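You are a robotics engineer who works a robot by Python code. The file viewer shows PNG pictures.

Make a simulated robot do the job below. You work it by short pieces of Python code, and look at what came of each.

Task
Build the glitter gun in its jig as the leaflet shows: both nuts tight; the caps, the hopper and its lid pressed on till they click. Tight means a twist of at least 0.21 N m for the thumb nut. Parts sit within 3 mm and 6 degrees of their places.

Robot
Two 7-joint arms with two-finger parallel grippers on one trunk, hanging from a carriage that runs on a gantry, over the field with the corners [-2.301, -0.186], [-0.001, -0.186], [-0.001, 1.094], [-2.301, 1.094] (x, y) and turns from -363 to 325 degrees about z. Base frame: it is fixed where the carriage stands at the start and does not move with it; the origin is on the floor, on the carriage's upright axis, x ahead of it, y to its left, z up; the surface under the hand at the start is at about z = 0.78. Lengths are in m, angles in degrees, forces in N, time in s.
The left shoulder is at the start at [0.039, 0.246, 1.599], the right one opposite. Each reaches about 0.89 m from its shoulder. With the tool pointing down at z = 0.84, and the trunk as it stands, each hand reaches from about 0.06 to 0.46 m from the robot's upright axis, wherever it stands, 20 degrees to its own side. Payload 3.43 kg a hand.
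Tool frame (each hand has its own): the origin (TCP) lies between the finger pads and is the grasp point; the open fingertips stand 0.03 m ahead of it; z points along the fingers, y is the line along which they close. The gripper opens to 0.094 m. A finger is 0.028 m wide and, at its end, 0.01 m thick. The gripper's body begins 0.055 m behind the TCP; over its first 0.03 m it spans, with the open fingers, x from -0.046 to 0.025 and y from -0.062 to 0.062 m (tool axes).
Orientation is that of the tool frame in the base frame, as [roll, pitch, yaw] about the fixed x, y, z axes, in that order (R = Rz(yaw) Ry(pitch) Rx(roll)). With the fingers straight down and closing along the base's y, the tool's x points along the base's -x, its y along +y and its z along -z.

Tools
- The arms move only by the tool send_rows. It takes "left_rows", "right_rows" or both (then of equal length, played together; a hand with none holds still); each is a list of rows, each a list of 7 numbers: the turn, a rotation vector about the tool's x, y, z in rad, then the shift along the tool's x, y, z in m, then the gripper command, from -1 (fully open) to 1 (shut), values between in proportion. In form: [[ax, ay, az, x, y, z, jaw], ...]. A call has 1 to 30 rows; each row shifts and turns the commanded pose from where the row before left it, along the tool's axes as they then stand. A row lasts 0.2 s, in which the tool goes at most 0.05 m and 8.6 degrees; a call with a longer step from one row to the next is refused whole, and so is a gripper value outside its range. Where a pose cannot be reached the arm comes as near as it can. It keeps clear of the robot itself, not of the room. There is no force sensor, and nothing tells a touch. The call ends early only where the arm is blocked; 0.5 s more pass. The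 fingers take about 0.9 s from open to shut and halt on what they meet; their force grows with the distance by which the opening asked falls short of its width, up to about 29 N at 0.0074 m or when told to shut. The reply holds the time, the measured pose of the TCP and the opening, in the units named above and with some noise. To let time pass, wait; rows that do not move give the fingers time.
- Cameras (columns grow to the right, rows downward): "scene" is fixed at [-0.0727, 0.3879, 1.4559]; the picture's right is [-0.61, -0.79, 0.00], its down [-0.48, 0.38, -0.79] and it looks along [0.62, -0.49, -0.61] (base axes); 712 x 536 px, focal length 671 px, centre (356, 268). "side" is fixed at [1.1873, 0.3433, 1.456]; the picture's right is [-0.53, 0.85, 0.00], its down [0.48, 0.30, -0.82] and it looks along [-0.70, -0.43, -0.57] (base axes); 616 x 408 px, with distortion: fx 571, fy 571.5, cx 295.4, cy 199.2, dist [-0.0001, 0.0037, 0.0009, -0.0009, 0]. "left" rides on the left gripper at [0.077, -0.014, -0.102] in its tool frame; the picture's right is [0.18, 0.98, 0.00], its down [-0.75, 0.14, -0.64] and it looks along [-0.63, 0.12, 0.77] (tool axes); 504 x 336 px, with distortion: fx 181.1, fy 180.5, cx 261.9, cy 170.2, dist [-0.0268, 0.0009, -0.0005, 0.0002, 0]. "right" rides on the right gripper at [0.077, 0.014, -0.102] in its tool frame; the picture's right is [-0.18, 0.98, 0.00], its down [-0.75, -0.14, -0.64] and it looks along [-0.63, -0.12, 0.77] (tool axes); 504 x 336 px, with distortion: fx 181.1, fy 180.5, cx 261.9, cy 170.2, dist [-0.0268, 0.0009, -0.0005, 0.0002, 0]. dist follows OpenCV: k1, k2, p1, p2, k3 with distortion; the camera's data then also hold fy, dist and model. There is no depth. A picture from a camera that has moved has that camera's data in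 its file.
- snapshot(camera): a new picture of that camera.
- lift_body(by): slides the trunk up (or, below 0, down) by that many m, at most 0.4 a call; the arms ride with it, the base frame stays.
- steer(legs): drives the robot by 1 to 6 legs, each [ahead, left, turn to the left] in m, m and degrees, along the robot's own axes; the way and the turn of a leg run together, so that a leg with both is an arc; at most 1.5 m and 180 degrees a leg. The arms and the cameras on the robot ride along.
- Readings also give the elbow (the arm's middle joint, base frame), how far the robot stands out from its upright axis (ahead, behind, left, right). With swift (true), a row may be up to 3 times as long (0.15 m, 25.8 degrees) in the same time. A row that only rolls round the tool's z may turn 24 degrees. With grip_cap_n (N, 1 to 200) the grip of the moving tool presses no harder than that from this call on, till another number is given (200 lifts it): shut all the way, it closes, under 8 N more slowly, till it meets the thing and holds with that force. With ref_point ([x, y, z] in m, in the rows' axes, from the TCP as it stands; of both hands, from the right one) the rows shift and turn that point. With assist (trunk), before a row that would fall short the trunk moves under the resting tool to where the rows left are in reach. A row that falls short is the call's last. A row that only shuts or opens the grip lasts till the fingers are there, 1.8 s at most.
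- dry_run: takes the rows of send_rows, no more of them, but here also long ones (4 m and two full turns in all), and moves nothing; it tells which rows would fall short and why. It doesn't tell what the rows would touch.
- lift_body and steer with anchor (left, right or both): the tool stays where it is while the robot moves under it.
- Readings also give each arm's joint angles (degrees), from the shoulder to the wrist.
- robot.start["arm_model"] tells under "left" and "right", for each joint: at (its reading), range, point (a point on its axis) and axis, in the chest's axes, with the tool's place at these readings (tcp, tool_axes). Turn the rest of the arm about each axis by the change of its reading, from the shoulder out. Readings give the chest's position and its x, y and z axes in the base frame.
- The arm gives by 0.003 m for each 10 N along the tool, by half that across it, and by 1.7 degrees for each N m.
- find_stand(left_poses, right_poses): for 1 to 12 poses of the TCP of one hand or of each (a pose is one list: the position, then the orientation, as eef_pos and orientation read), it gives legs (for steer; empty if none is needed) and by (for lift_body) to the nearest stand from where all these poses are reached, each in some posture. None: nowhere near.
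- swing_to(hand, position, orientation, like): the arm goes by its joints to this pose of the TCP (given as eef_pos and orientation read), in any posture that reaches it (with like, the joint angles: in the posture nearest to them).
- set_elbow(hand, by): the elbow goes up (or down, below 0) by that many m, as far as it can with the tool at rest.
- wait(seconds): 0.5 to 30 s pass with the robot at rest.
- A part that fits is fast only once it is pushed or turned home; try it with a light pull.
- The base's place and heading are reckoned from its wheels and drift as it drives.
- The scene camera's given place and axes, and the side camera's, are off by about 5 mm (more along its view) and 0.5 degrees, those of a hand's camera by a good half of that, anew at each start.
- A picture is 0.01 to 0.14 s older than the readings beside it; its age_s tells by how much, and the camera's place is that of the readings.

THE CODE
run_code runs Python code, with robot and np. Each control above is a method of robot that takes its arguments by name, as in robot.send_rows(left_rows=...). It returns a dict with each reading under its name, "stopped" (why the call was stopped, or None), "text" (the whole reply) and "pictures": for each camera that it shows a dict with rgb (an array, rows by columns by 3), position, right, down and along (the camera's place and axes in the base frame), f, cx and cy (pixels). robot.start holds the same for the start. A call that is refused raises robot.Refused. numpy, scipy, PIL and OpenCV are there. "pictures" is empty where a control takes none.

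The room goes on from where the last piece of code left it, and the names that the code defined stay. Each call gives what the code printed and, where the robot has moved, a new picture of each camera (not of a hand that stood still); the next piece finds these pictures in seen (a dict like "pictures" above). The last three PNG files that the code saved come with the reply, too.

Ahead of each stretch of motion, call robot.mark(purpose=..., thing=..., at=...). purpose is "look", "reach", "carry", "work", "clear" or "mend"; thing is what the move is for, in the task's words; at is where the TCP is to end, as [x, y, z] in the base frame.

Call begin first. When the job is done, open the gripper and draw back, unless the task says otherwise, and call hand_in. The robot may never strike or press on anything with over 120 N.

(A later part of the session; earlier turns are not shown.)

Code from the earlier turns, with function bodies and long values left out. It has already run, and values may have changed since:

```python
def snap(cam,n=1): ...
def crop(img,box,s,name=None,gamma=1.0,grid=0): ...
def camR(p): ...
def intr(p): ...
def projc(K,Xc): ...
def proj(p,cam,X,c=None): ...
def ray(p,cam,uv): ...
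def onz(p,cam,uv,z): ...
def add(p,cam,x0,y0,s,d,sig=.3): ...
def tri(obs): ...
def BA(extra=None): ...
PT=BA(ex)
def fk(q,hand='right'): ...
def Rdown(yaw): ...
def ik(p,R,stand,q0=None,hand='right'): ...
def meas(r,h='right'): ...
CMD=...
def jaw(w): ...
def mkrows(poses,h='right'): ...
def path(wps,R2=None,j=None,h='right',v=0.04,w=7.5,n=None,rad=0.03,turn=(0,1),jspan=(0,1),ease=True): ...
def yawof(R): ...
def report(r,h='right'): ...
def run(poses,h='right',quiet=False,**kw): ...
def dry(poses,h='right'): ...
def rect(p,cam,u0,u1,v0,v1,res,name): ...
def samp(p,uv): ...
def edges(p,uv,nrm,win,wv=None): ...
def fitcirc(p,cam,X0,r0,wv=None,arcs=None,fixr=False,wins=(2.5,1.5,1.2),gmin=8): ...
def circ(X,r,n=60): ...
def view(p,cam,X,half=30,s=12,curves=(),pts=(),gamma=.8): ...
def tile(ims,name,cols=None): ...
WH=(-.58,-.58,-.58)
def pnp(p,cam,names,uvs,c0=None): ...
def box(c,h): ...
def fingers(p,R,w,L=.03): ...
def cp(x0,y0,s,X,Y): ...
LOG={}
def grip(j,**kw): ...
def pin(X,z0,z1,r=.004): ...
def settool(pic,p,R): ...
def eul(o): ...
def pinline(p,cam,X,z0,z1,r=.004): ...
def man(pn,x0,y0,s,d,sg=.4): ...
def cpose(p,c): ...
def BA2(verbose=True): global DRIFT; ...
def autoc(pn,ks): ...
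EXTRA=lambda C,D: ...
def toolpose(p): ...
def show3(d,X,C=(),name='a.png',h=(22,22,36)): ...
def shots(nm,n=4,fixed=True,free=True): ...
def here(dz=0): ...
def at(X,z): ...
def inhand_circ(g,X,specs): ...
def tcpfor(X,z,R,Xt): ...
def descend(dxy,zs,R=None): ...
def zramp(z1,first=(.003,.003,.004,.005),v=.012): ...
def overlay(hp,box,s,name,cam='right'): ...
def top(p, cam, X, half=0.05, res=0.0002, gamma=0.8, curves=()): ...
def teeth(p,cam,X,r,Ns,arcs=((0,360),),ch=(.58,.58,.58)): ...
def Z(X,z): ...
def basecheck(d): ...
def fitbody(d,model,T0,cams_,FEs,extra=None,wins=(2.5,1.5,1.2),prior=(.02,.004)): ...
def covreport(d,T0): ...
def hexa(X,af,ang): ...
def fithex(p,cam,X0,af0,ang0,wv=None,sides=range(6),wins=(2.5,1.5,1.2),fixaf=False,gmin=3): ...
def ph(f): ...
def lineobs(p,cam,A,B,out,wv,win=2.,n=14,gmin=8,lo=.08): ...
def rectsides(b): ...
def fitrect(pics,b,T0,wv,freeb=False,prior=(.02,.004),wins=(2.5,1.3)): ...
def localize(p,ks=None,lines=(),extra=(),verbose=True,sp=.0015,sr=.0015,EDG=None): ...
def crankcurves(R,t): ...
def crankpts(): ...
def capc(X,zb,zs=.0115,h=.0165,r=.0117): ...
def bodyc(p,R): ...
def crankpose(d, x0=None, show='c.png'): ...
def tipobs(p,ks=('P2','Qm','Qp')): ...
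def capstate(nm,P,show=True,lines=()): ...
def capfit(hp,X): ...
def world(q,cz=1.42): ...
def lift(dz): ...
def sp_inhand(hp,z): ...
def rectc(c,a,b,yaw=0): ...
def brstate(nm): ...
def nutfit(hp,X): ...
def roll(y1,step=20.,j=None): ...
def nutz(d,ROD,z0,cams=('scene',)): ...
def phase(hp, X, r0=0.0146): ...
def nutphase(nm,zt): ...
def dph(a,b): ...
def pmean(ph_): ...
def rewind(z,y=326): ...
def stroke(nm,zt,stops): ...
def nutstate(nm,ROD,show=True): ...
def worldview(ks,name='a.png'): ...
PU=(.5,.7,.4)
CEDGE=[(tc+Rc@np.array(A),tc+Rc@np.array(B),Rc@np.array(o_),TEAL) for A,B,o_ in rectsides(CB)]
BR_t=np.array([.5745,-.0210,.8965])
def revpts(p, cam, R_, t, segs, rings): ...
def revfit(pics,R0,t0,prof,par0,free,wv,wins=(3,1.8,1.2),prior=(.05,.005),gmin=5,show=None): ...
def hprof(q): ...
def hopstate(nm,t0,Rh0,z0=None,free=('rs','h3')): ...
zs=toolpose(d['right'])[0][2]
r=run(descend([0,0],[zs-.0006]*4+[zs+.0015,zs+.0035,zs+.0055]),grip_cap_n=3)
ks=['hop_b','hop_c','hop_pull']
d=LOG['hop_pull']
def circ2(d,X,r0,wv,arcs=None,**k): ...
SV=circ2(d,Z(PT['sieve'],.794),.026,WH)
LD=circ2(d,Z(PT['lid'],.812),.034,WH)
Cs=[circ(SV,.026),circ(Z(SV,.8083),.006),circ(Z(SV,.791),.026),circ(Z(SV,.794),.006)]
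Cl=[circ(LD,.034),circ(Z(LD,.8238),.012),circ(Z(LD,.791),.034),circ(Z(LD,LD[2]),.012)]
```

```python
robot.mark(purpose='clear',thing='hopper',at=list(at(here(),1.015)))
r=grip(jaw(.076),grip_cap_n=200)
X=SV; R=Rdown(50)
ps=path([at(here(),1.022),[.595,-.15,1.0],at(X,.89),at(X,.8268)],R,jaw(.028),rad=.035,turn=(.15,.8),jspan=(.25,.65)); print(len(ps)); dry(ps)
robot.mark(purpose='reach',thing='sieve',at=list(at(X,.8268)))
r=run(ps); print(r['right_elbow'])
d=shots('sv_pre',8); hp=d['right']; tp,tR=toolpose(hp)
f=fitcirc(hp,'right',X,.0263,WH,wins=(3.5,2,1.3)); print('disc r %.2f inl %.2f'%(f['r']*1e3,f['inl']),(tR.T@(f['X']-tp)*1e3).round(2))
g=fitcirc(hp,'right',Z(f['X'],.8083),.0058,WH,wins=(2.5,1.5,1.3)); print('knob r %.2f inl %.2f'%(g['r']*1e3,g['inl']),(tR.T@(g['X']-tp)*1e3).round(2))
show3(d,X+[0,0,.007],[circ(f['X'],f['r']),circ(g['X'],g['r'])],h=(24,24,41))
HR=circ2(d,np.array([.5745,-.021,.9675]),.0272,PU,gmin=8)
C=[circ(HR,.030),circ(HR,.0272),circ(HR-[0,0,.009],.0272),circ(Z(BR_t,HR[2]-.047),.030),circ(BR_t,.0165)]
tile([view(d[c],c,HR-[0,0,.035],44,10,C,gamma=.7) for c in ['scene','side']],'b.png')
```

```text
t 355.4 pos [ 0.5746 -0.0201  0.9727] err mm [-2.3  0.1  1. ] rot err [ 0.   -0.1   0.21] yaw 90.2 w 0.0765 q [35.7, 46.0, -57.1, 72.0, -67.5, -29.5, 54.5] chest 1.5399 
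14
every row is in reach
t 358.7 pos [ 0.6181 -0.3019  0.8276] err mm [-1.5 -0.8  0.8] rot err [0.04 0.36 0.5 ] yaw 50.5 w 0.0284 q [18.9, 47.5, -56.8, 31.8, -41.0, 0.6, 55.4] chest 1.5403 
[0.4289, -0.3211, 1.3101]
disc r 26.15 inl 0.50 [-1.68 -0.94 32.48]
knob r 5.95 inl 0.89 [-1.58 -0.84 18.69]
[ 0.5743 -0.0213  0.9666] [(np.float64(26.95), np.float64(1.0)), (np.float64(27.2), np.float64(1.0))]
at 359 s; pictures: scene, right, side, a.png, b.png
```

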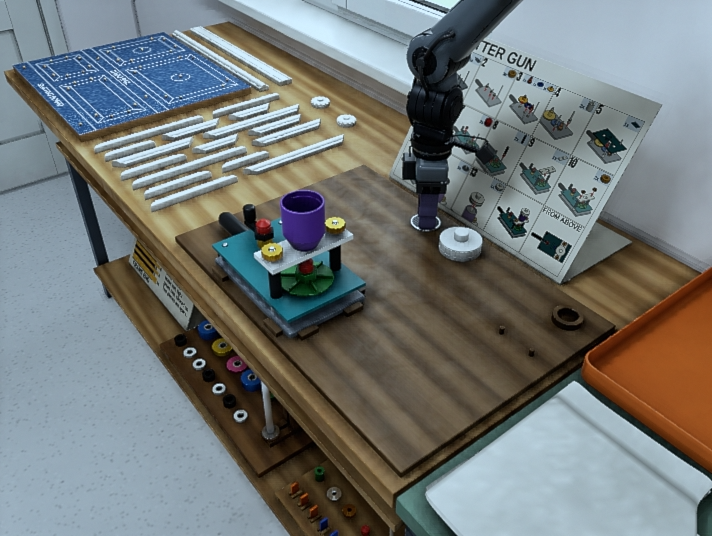

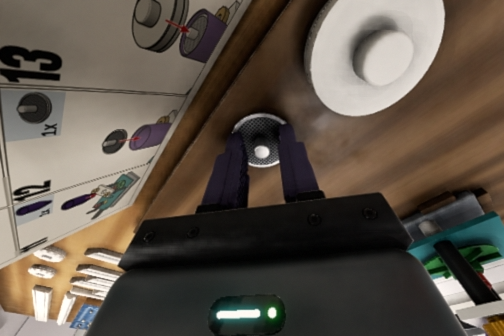

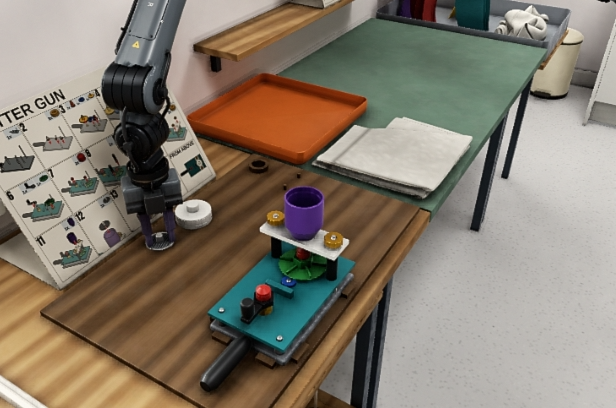

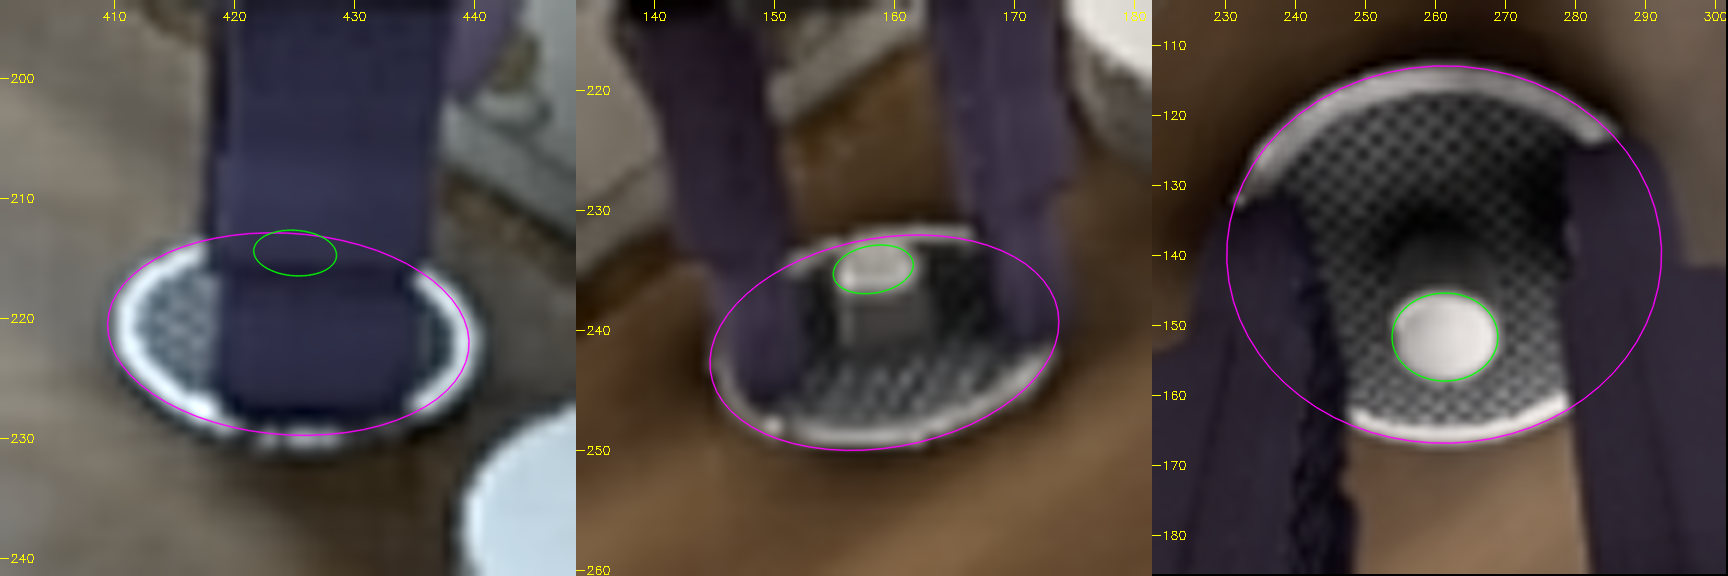

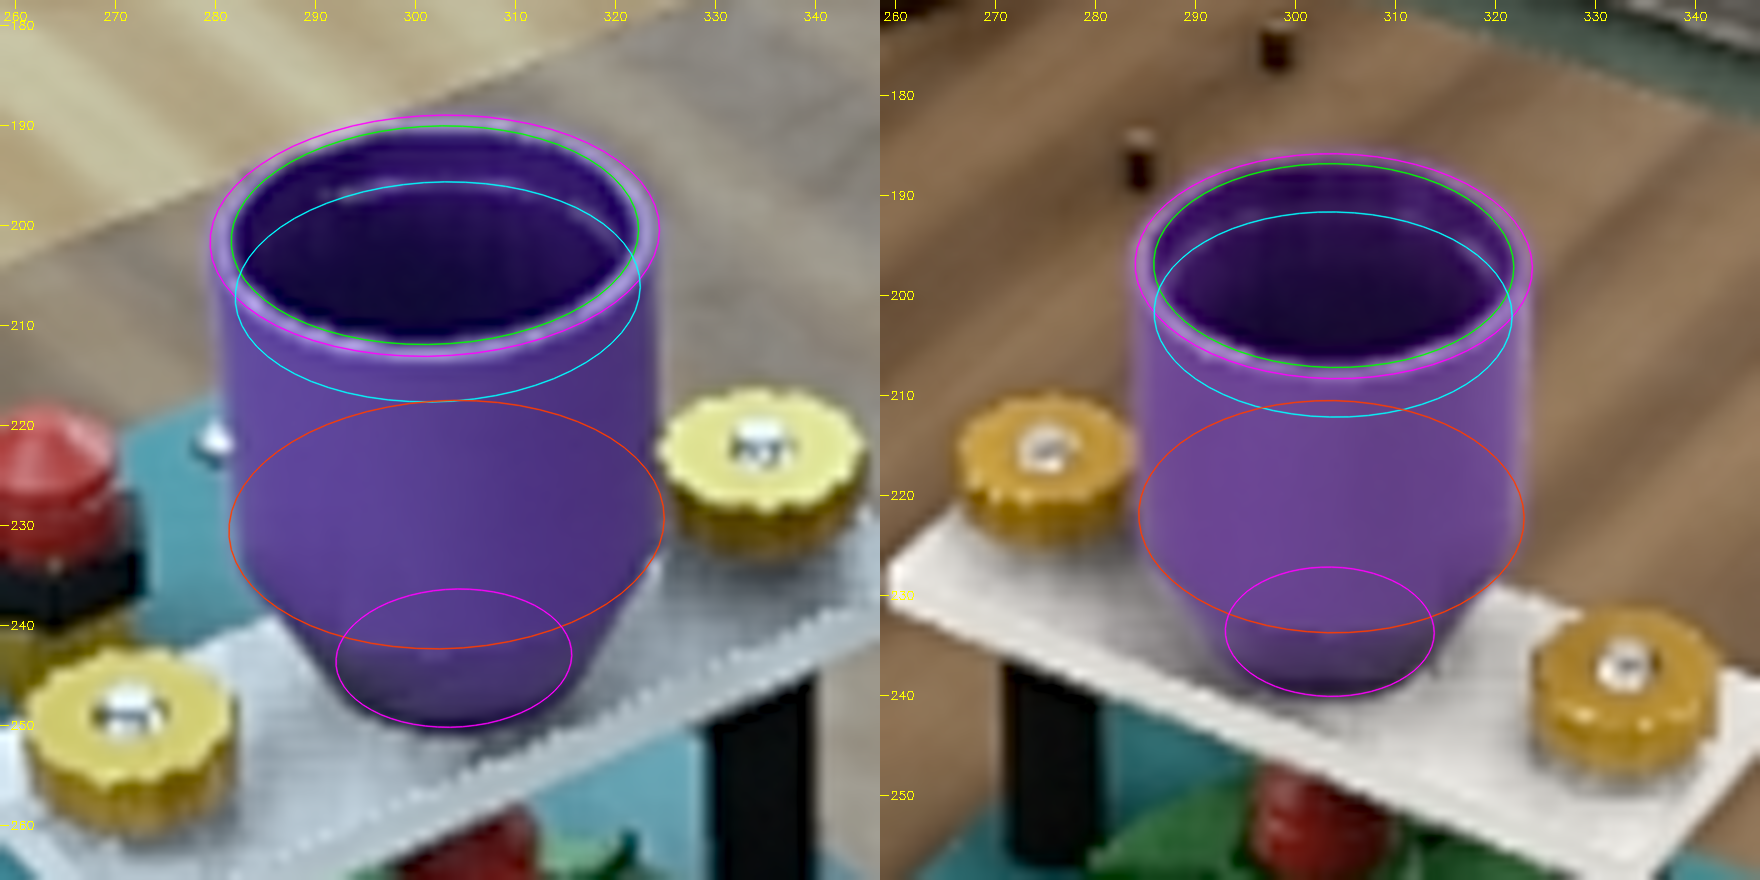

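```python
r=grip(1.0)
d=shots('sv_grip',6,fixed=False); hp=d['right']; tp,tR=toolpose(hp)
f=fitcirc(hp,'right',X,.0262,WH,wins=(3.5,2,1.3),fixr=True); Xt=tR.T@(f['X']-tp); print('disc',(Xt*1e3).round(2),f['inl'])
T=tcpfor(HR,1.007,R,Xt)+[.001,0,0]
ps=path([at(here(),.90),[.60,-.17,1.03],at(T,1.036),T],R,rad=.035); print(len(ps)); dry(ps)
robot.mark(purpose='carry',thing='sieve',at=list(T))
r=run(ps)
def svstate(nm,r0=.0262):
    d=shots(nm,8); hp=d['right']; tp,tR=localize(hp,sp=.003,ks=[],EDG=CEDGE); W=tp+tR@Xt
    f=fitcirc(hp,'right',W,r0,WH,wins=(2.5,1.5,1.3),fixr=True)
    if f: print('  in hand',(tR.T@(f['X']-tp)*1e3).round(2),round(f['inl'],2))
    ob=[]
    for c in ['scene','side']:
        g=fitcirc(d[c],c,W,r0,WH,gmin=20,fixr=True)
        if g: print('  ',c,((g['X']-W)*1e3).round(2),round(g['inl'],2)); ob.append((d[c],c,g['uv']))
    if len(ob)==2: F=tri(ob); print('   fixed',F,'off',((HR-F)[:2]*1e3).round(2))
    print(nm,'top',W,'off',((HR-W)[:2]*1e3).round(2),'give %.1f'%((tp[2]-here()[2])*1e3))
    show3(d,W-[0,0,.008],[circ(W,r0),circ(HR,.0272),circ(HR,.030)],h=(32,32,58)); return d,W
d,W=svstate('sv_over')
```

```text
t 359.4 pos [ 0.6183 -0.3021  0.8277] err mm [-1.3 -1.   0.9] rot err [0.04 0.36 0.5 ] yaw 50.5 w 0.0115 q [18.8, 47.5, -56.8, 31.8, -41.0, 0.6, 55.4] chest 1.5403 
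disc [-1.92  0.03 32.51] 0.6388888888888888
14
every row is in reach
t 362.6 pos [ 0.5703 -0.0233  1.0077] err mm [-3.8 -0.5  0.7] rot err [-0.08  0.06  0.3 ] yaw 50.3 w 0.0115 q [34.9, 48.9, -52.7, 78.6, -73.4, -30.0, 98.7] chest 1.54 
loc [] edges [13, 13, 4, 20] res 0.23 nu deg [0.01 0.03 0.02] mm [-0.97 -0.66  0.16] tcp [ 0.5721 -0.0236  1.0073] sd [0.34 0.33 0.46]
  in hand [-1.79 -0.   32.51] 0.4
   scene [-1.36 -0.53  0.  ] 0.62
   side [0.97 0.35 0.  ] 0.51
   fixed [ 0.5728 -0.0229  0.9739] off [1.45 1.6 ]
sv_over top [ 0.5733 -0.0221  0.9748] off [0.97 0.81] give 0.3
at 363 s; pictures: scene, right, side, a.png
```

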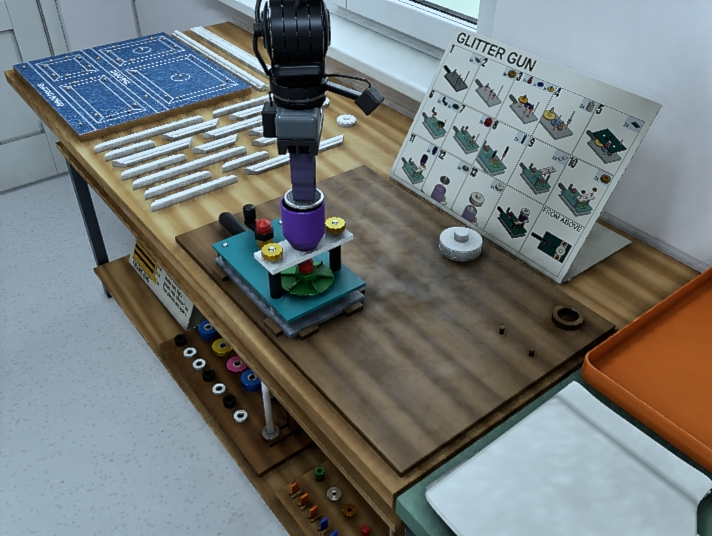

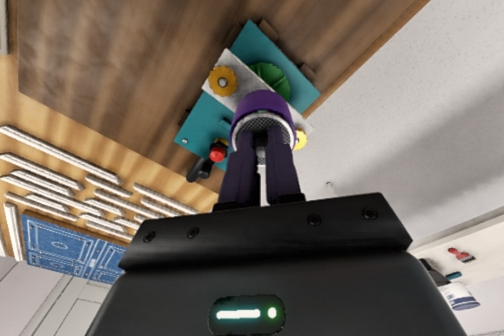

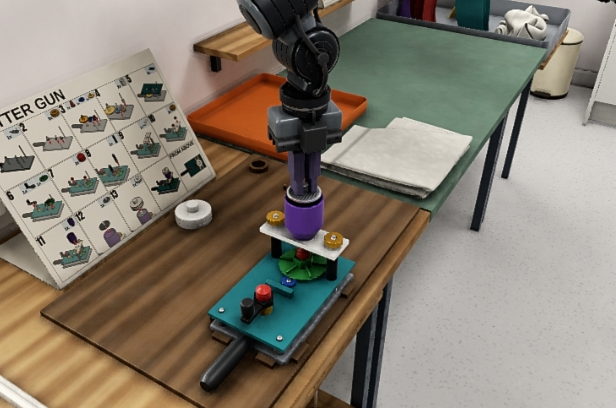

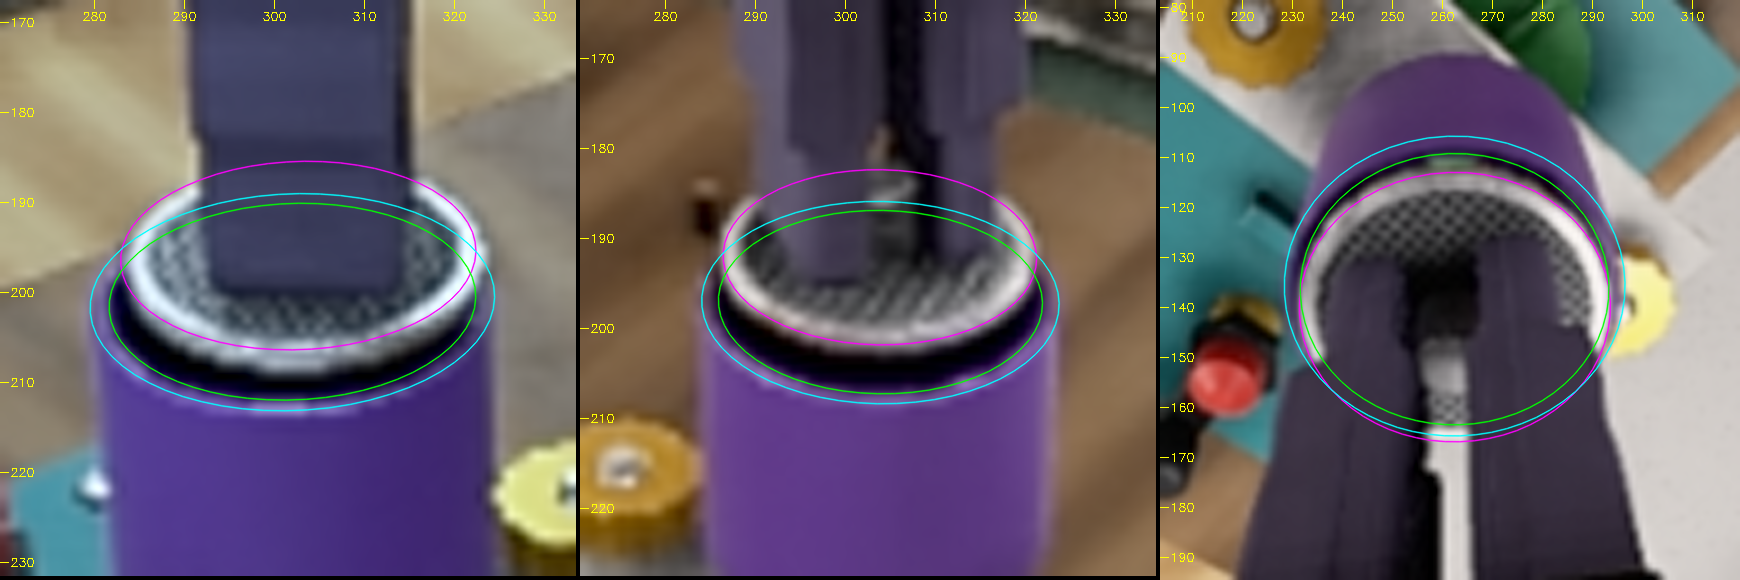

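```python
r=run(descend([.0009,.001],[1.0055,1.004]))
d,W=svstate('sv_over2')
```

```text
t 363.4 pos [ 0.572  -0.0229  1.0038] err mm [-3.  -1.1 -0.2] rot err [-0.08  0.06  0.3 ] yaw 50.3 w 0.0115 q [35.0, 48.4, -52.9, 77.8, -73.0, -30.1, 98.2] chest 1.5399 
loc [] edges [13, 13, 3, 20] res 0.25 nu deg [0.01 0.02 0.  ] mm [-1.29  0.06  0.28] tcp [ 0.5729 -0.022   1.0042] sd [0.31 0.32 0.44]
  in hand [-1.9  -0.04 32.51] 0.5
   scene [-1.07 -0.62  0.  ] 0.69
   side [ 0.6  -0.23  0.  ] 0.6
   fixed [ 0.5737 -0.0215  0.9711] off [0.55 0.17]
sv_over2 top [ 0.5741 -0.0206  0.9717] off [ 0.19 -0.76] give 0.2
at 363 s; pictures: scene, right, side, a.png
```

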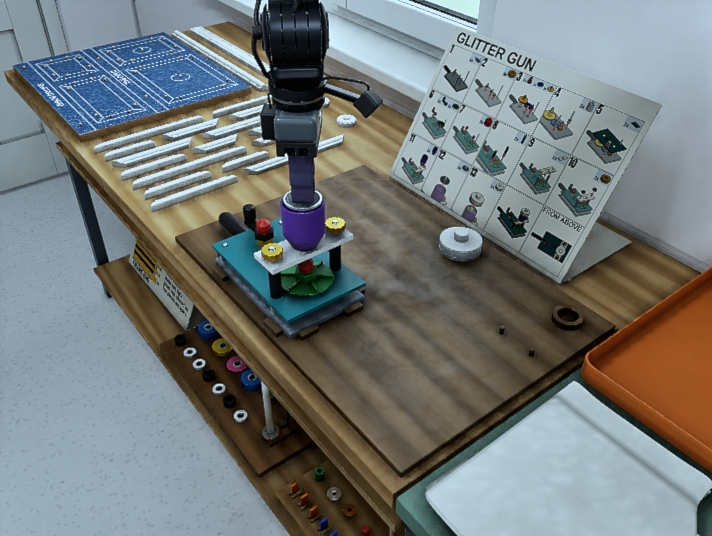

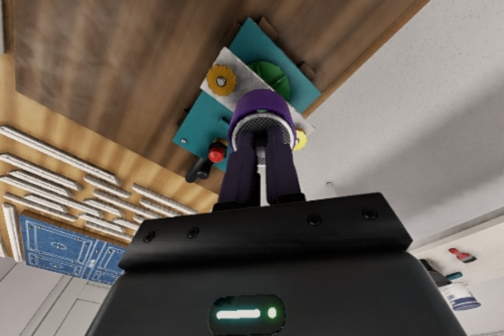

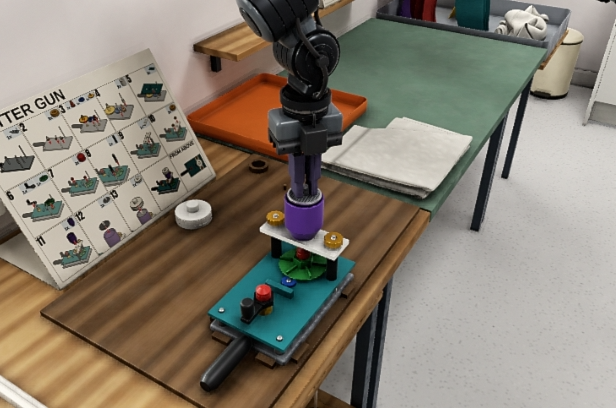

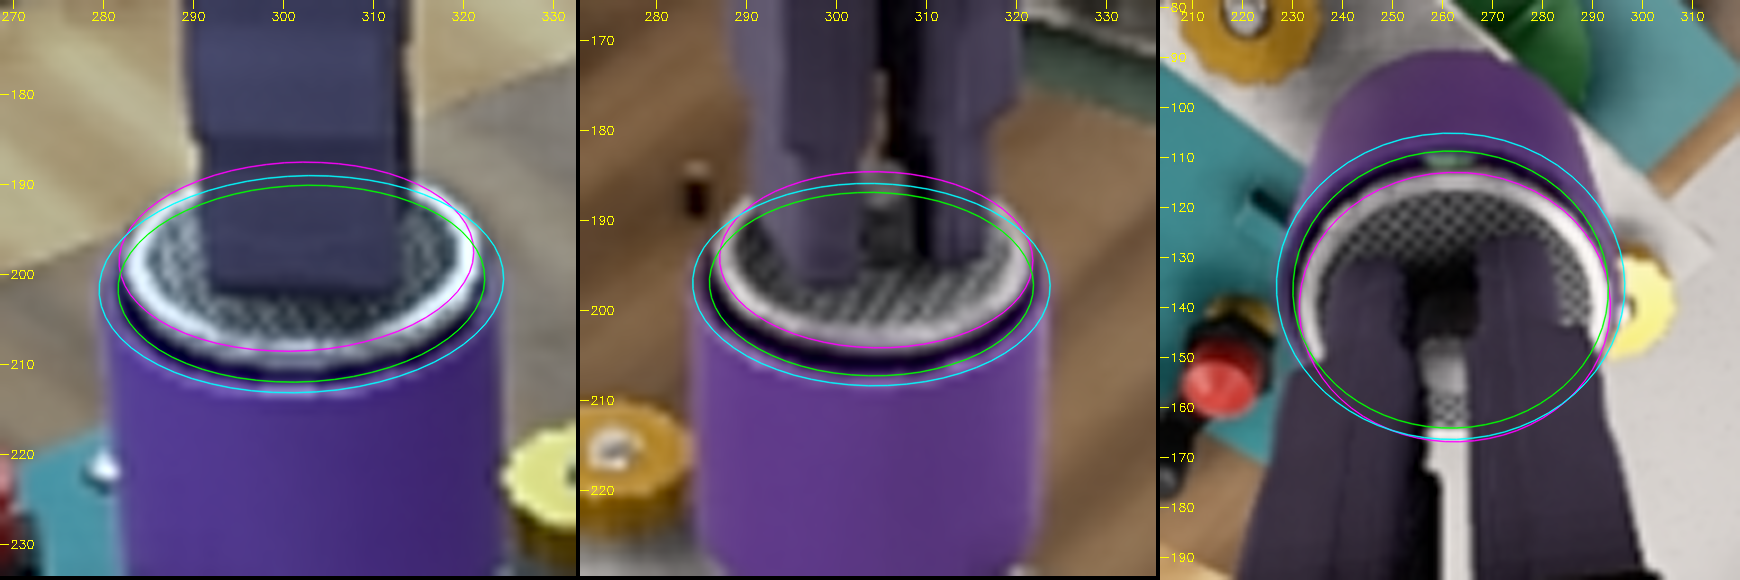

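```python
r=run(descend([.0002,-.0002],[1.002,1.000,.9975]))
d,W=svstate('sv_in')
if toolpose(d['right'])[0][2]-here()[2]<.0013:
    r=run(descend([0,0],[.995,.9925]))
    d,W=svstate('sv_down')
```

```text
t 364.3 pos [ 0.5727 -0.022   0.9983] err mm [-2.5  0.   0.8] rot err [-0.08  0.06  0.3 ] yaw 50.3 w 0.0115 q [34.7, 47.9, -53.2, 76.7, -72.0, -30.1, 97.1] chest 1.5399 
loc [] edges [13, 13, 4, 20] res 0.29 nu deg [0.   0.02 0.03] mm [-1.37  0.02 -0.24] tcp [ 0.5732 -0.022   0.9975] sd [0.3  0.31 0.44]
  in hand [-2.08 -0.08 32.51] 0.65
   scene [-0.49 -1.    0.  ] 0.61
   side [-1.75 -1.59  0.  ] 0.69
   fixed [ 0.5734 -0.0215  0.9654] off [0.88 0.12]
sv_in top [ 0.5743 -0.0205  0.965 ] off [-0.05 -0.79] give -0.0
t 365.0 pos [ 0.5729 -0.0225  0.9949] err mm [-2.3 -0.5  2.4] rot err [-0.08  0.06  0.3 ] yaw 50.3 w 0.0115 q [34.7, 47.7, -53.3, 76.0, -71.5, -30.1, 96.5] chest 1.5401 
loc [] edges [13, 13, 3, 20] res 0.25 nu deg [ 0.01  0.03 -0.01] mm [-0.7  -0.27  1.52] tcp [ 0.5739 -0.0224  0.9946] sd [0.3  0.32 0.46]
  in hand [-2.38  0.08 32.51] 0.57
   scene [-0.21 -1.3   0.  ] 0.61
   side [-0.93 -1.24  0.  ] 0.51
   fixed [ 0.5745 -0.022   0.9624] off [-0.19  0.67]
sv_down top [ 0.575  -0.021   0.9621] off [-0.77 -0.38] give 2.1
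at 365 s; pictures: scene, right, side, a.png
```

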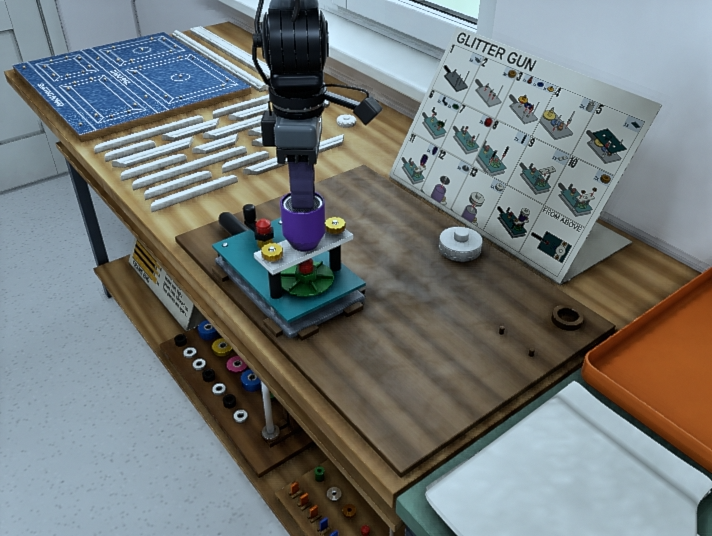

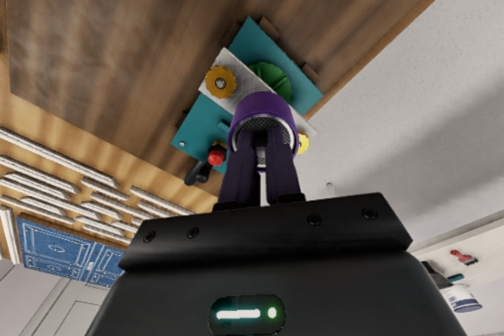

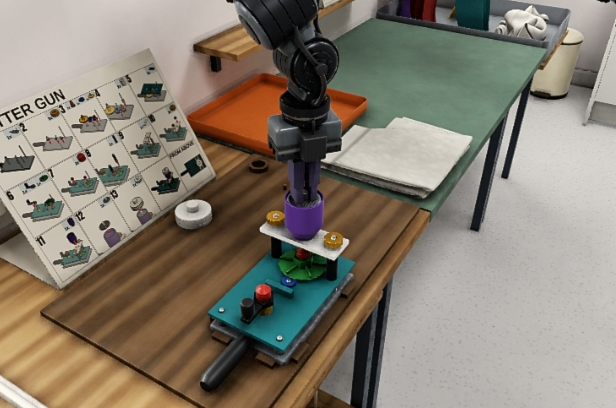

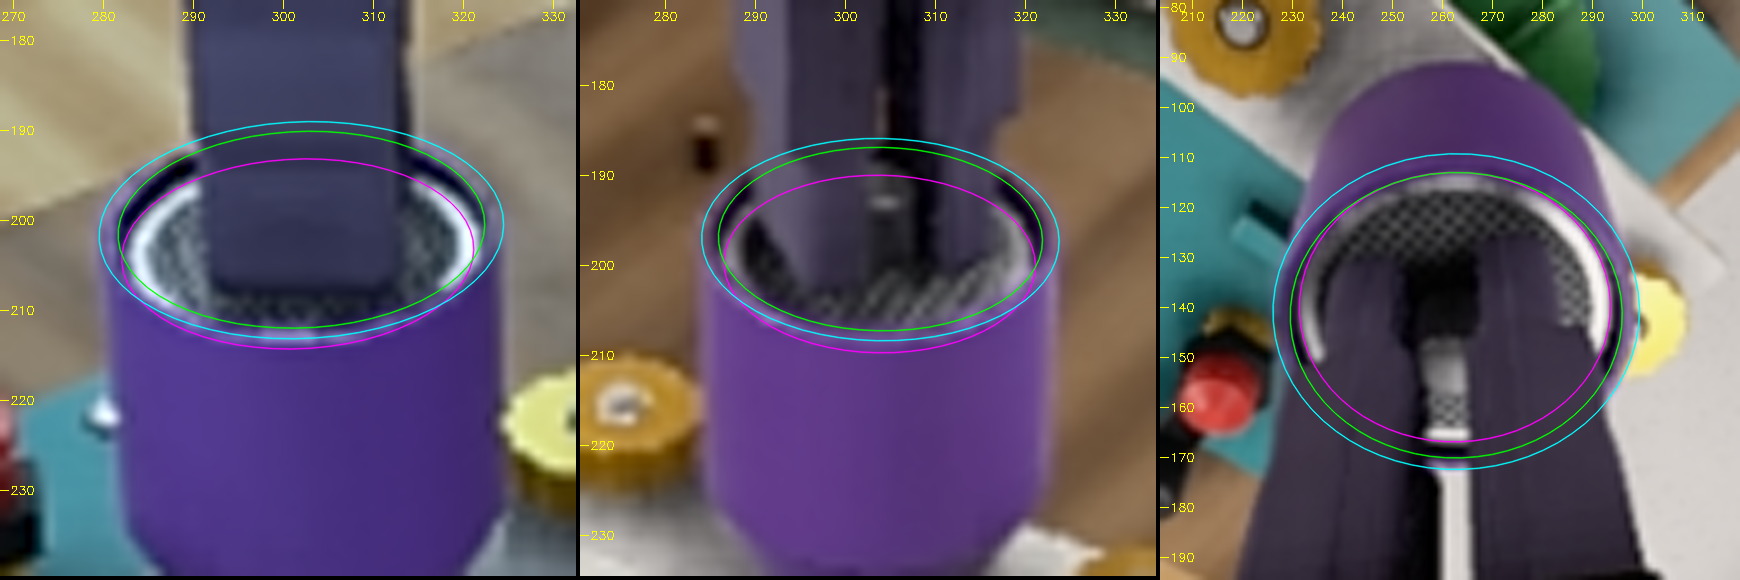

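```python
robot.mark(purpose='clear',thing='sieve',at=list(at(here(),1.02)))
p_,R_,_=CMD['right']; r=run([(at(p_,.9943),R_,1.0),(at(p_,.9943),R_,jaw(.020))])
X=LD; R=Rdown(50)
ps=path([at(here(),1.032),[.55,-.15,1.005],at(X,.90),at(X,.8428)],R,jaw(.040),rad=.03,jspan=(.25,.6)); print(len(ps)); dry(ps)
robot.mark(purpose='reach',thing='lid',at=list(at(X,.8428)))
r=run(ps); print(r['right_elbow'])
d=shots('lid_pre',8); hp=d['right']; tp,tR=toolpose(hp)
f=fitcirc(hp,'right',X,.0345,WH,wins=(3.5,2,1.3)); print('top r %.2f inl %.2f'%(f['r']*1e3,f['inl']),(tR.T@(f['X']-tp)*1e3).round(2))
show3(d,X,[circ(f['X'],f['r']),circ(Z(f['X'],.8238),.0115),circ(Z(f['X'],.791),.0345)],h=(29,29,58))
HR2=circ2(d,HR,.0272,PU,gmin=8); 
K=circ2(d,Z(HR,.976),.0058,WH,gmin=10)
C=[circ(HR,.030),circ(Z(HR,.962),.0262),circ(K,.006),circ(Z(K,.962),.006)]
tile([view(d[c],c,HR-[0,0,.005],31,14,C,gamma=.8) for c in ['scene','side']],'b.png')
```

```text
t 365.9 pos [ 0.5729 -0.0225  0.9948] err mm [-2.3 -0.5  0.5] rot err [-0.08  0.06  0.3 ] yaw 50.3 w 0.0204 q [34.7, 47.8, -53.2, 76.1, -71.5, -30.1, 96.5] chest 1.5399 
13
every row is in reach
t 369.0 pos [ 0.5281 -0.2972  0.8424] err mm [-1.8 -1.4 -0.4] rot err [-0.08  0.06  0.3 ] yaw 50.3 w 0.0403 q [4.4, 61.3, -59.2, 68.1, -31.6, -10.3, 74.7] chest 1.5396 
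[0.4242, -0.4011, 1.3523]
top r 34.38 inl 0.57 [-0.94 -0.38 30.86]
[ 0.5741 -0.0212  0.9675] [(np.float64(26.03), np.float64(0.58)), (np.float64(26.0), np.float64(0.57))]
[ 0.5741 -0.0218  0.9761] [(np.float64(6.62), np.float64(0.85)), (np.float64(6.51), np.float64(0.96))]
at 369 s; pictures: scene, right, side, a.png, b.png
```

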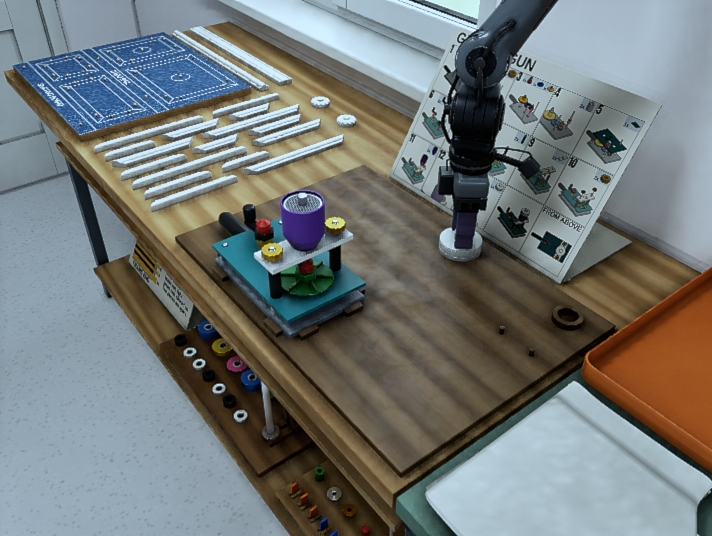

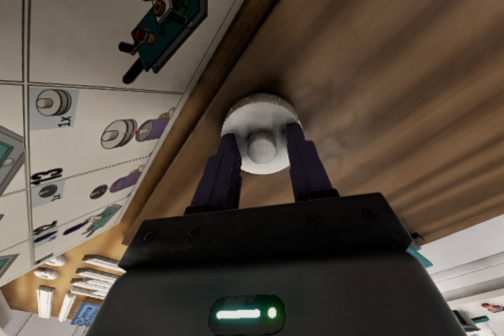

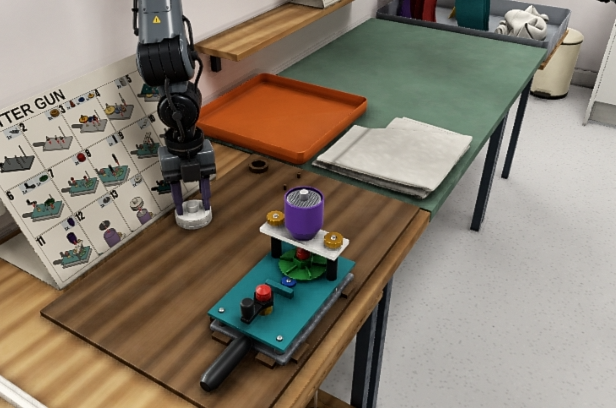

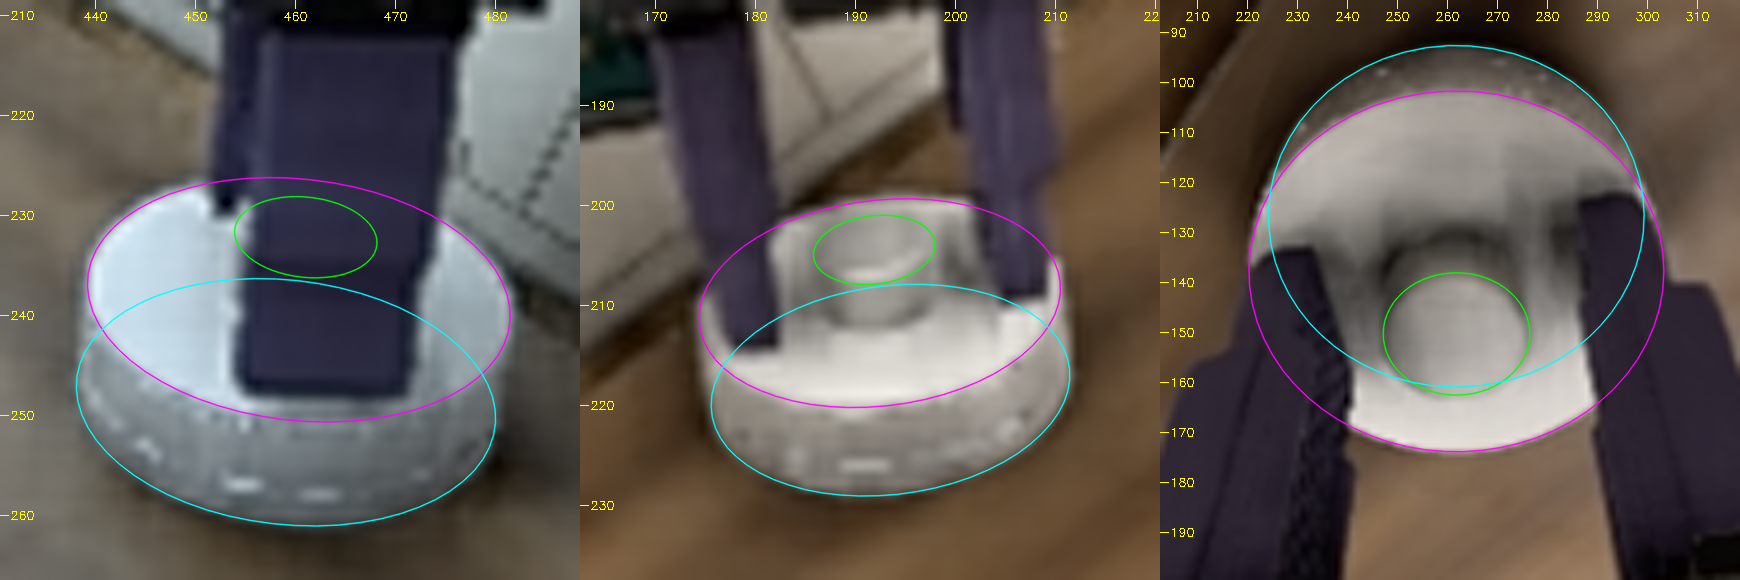

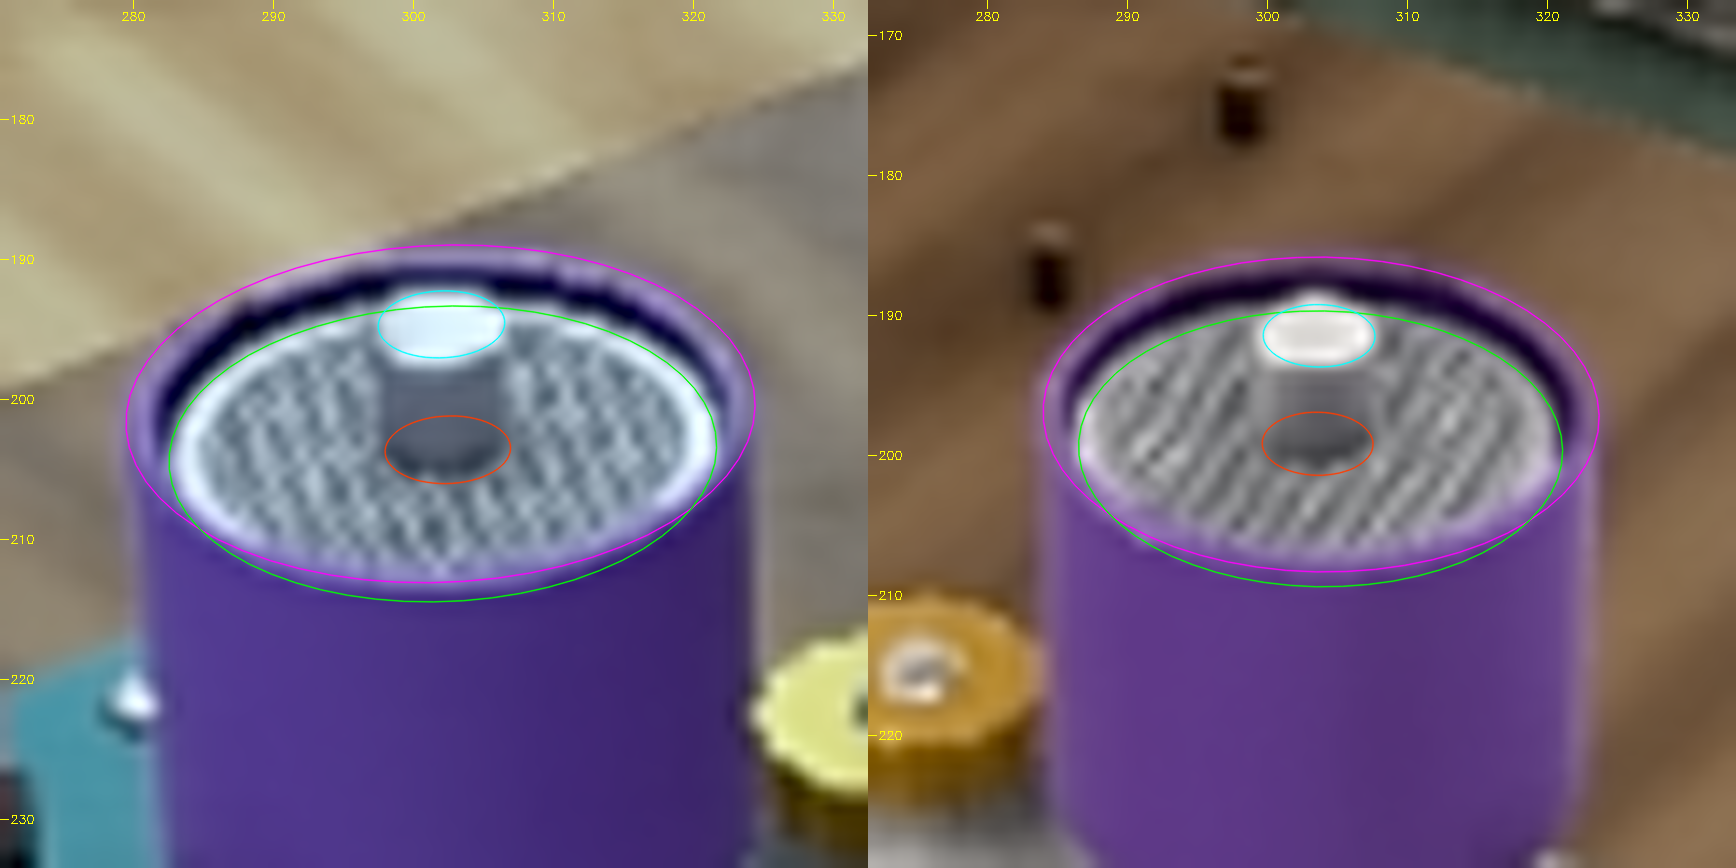

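```python
r=grip(1.0)
d=shots('lid_grip',6,fixed=False); hp=d['right']; tp,tR=toolpose(hp)
f=fitcirc(hp,'right',X,.0344,WH,wins=(3.5,2,1.3),fixr=True); Xt=tR.T@(f['X']-tp); print('top',(Xt*1e3).round(2),f['inl'])
T=tcpfor(HR,1.0235,R,Xt)+[.0018,.0005,0]
ps=path([at(here(),.91),[.555,-.17,1.05],at(T,1.056),T],R,rad=.035); print(len(ps)); dry(ps)
robot.mark(purpose='carry',thing='lid',at=list(T))
r=run(ps)
def lidstate(nm,z0=None):
    d=shots(nm,8); hp=d['right']; tp,tR=toolpose(hp)
    if z0 is not None: settool(hp,at(tp,z0),tR)
    tp,tR=localize(hp,sp=.003,ks=[],EDG=CEDGE); W=tp+tR@Xt
    f=fitcirc(hp,'right',W,.0344,WH,wins=(2.5,1.5,1.3),fixr=True)
    if f: print('  in hand',(tR.T@(f['X']-tp)*1e3).round(2),round(f['inl'],2))
    ob=[]
    for c in ['scene','side']:
        g=fitcirc(d[c],c,W,.0346,WH,gmin=12,fixr=True)
        if g: print('  ',c,((g['X']-W)*1e3).round(2),round(g['inl'],2)); ob.append((d[c],c,g['uv']))
    if len(ob)==2: F=tri(ob); print('   fixed',F,'off',((HR-F)[:2]*1e3).round(2))
    print(nm,'top',W,'bottom %.4f'%(W[2]-.021),'off',((HR-W)[:2]*1e3).round(2),'give %.1f'%((tp[2]-here()[2])*1e3))
    show3(d,W-[0,0,.02],[circ(W,.0346),circ(W-[0,0,.021],.0346),circ(HR,.030),circ(HR-[0,0,.047],.030)],h=(36,36,58)); return d,W
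d,W=lidstate('lid_over')
```

```text
t 369.7 pos [ 0.5281 -0.2972  0.8424] err mm [-1.8 -1.4 -0.4] rot err [-0.08  0.06  0.3 ] yaw 50.3 w 0.0223 q [4.4, 61.3, -59.2, 68.2, -31.6, -10.4, 74.7] chest 1.5395 
top [-1.09  0.14 30.86] 0.5972222222222222
14
every row is in reach
t 372.9 pos [ 0.5732 -0.0218  1.0239] err mm [-2.3 -0.   0.4] rot err [-0.15  0.13  0.3 ] yaw 50.3 w 0.022 q [43.0, 52.1, -64.2, 81.7, -71.9, -24.3, 104.2] chest 1.5394 
loc [] edges [14, 10, 4, 20] res 0.26 nu deg [0.01 0.04 0.02] mm [-1.01  0.27 -0.17] tcp [ 0.5739 -0.0215  1.0234] sd [0.4  0.36 0.55]
  in hand [-1.41 -0.09 30.86] 0.5
   scene [-2.01  0.4   0.  ] 0.68
   side [-0.33 -0.79  0.  ] 0.64
   fixed [ 0.5736 -0.0214  0.9919] off [0.64 0.04]
lid_over top [ 0.5744 -0.0207  0.9926] bottom 0.9716 off [-0.13 -0.69] give -0.1
at 373 s; pictures: scene, right, side, a.png
```

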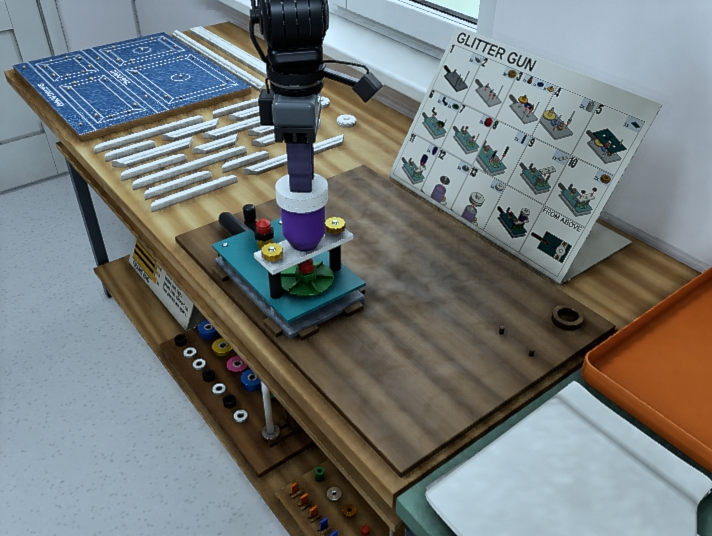

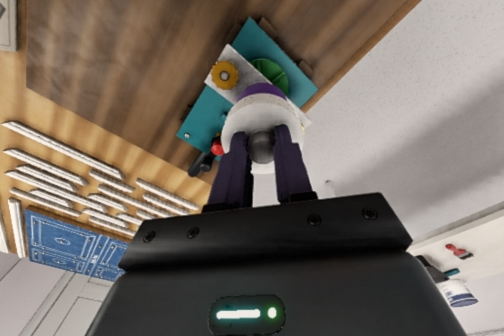

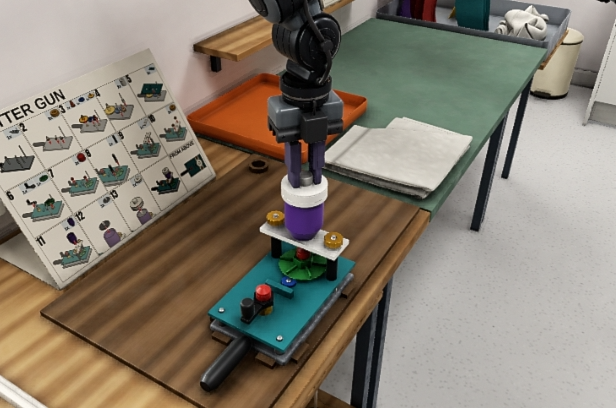

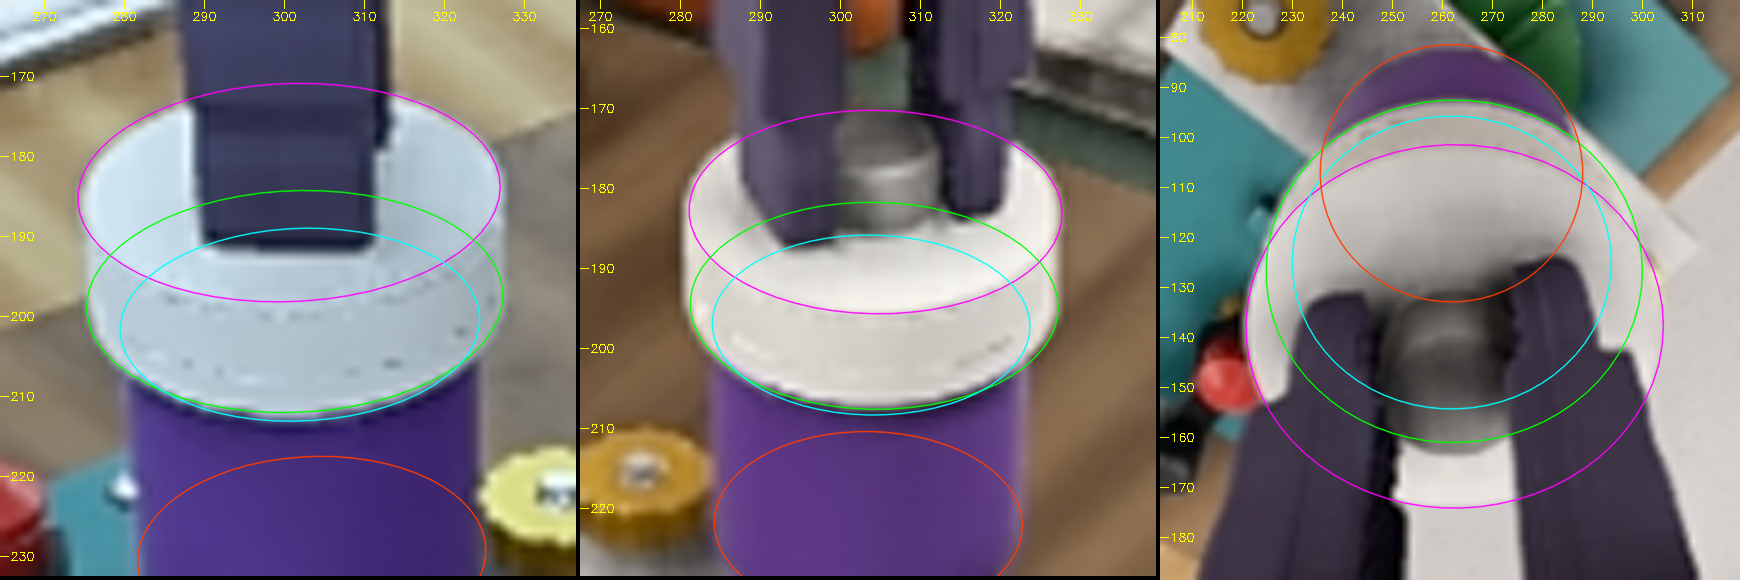

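```python
robot.mark(purpose='work',thing='lid',at=list(at(here(),1.009)))
r=run(descend([.0001,-.0001],[1.021,1.0185,1.0155]))
d,W=lidstate('lid_a')
for i,z in enumerate([1.011,1.007,1.003,.999]):
    if toolpose(d['right'])[0][2]-here()[2]>.0013: break
    r=run(descend([0,0],[z+.002,z]))
    d,W=lidstate('lid_b%d'%i,z0=meas(r)[0][2]-.0003)
```

```text
t 374.0 pos [ 0.573  -0.0219  1.0162] err mm [-2.6 -0.   0.7] rot err [-0.08  0.06  0.3 ] yaw 50.3 w 0.022 q [42.5, 51.6, -64.4, 80.6, -70.8, -24.4, 103.3] chest 1.5394 
loc [] edges [13, 10, 3, 20] res 0.26 nu deg [0.01 0.03 0.02] mm [-1.3   0.75 -0.03] tcp [ 0.5736 -0.0211  1.0156] sd [0.35 0.35 0.51]
  in hand [-1.36 -0.1  30.86] 0.47
   scene [-1.51  0.21  0.  ] 0.69
   side [-0.51 -0.87  0.  ] 0.69
   fixed [ 0.5735 -0.0209  0.9844] off [ 0.75 -0.45]
lid_a top [ 0.5742 -0.0202  0.9848] bottom 0.9638 off [ 0.1  -1.11] give 0.1
t 374.6 pos [ 0.5722 -0.0216  1.0134] err mm [-3.4  0.3  2.4] rot err [-0.08  0.06  0.3 ] yaw 50.3 w 0.022 q [42.4, 51.3, -64.5, 80.1, -70.4, -24.5, 102.9] chest 1.5396 
loc [] edges [13, 10, 3, 20] res 0.24 nu deg [ 0.01  0.03 -0.  ] mm [-0.75  0.54  0.05] tcp [ 0.574  -0.0213  1.0132] sd [0.36 0.34 0.54]
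  in hand [-1.37 -0.15 30.86] 0.5
   scene [-1.44  0.21  0.  ] 0.74
   side [-0.22 -0.66  0.  ] 0.64
   fixed [ 0.574  -0.021   0.9818] off [ 0.29 -0.36]
lid_b0 top [ 0.5745 -0.0204  0.9823] bottom 0.9613 off [-0.25 -0.97] give 2.2
at 375 s; pictures: scene, right, side, a.png
```

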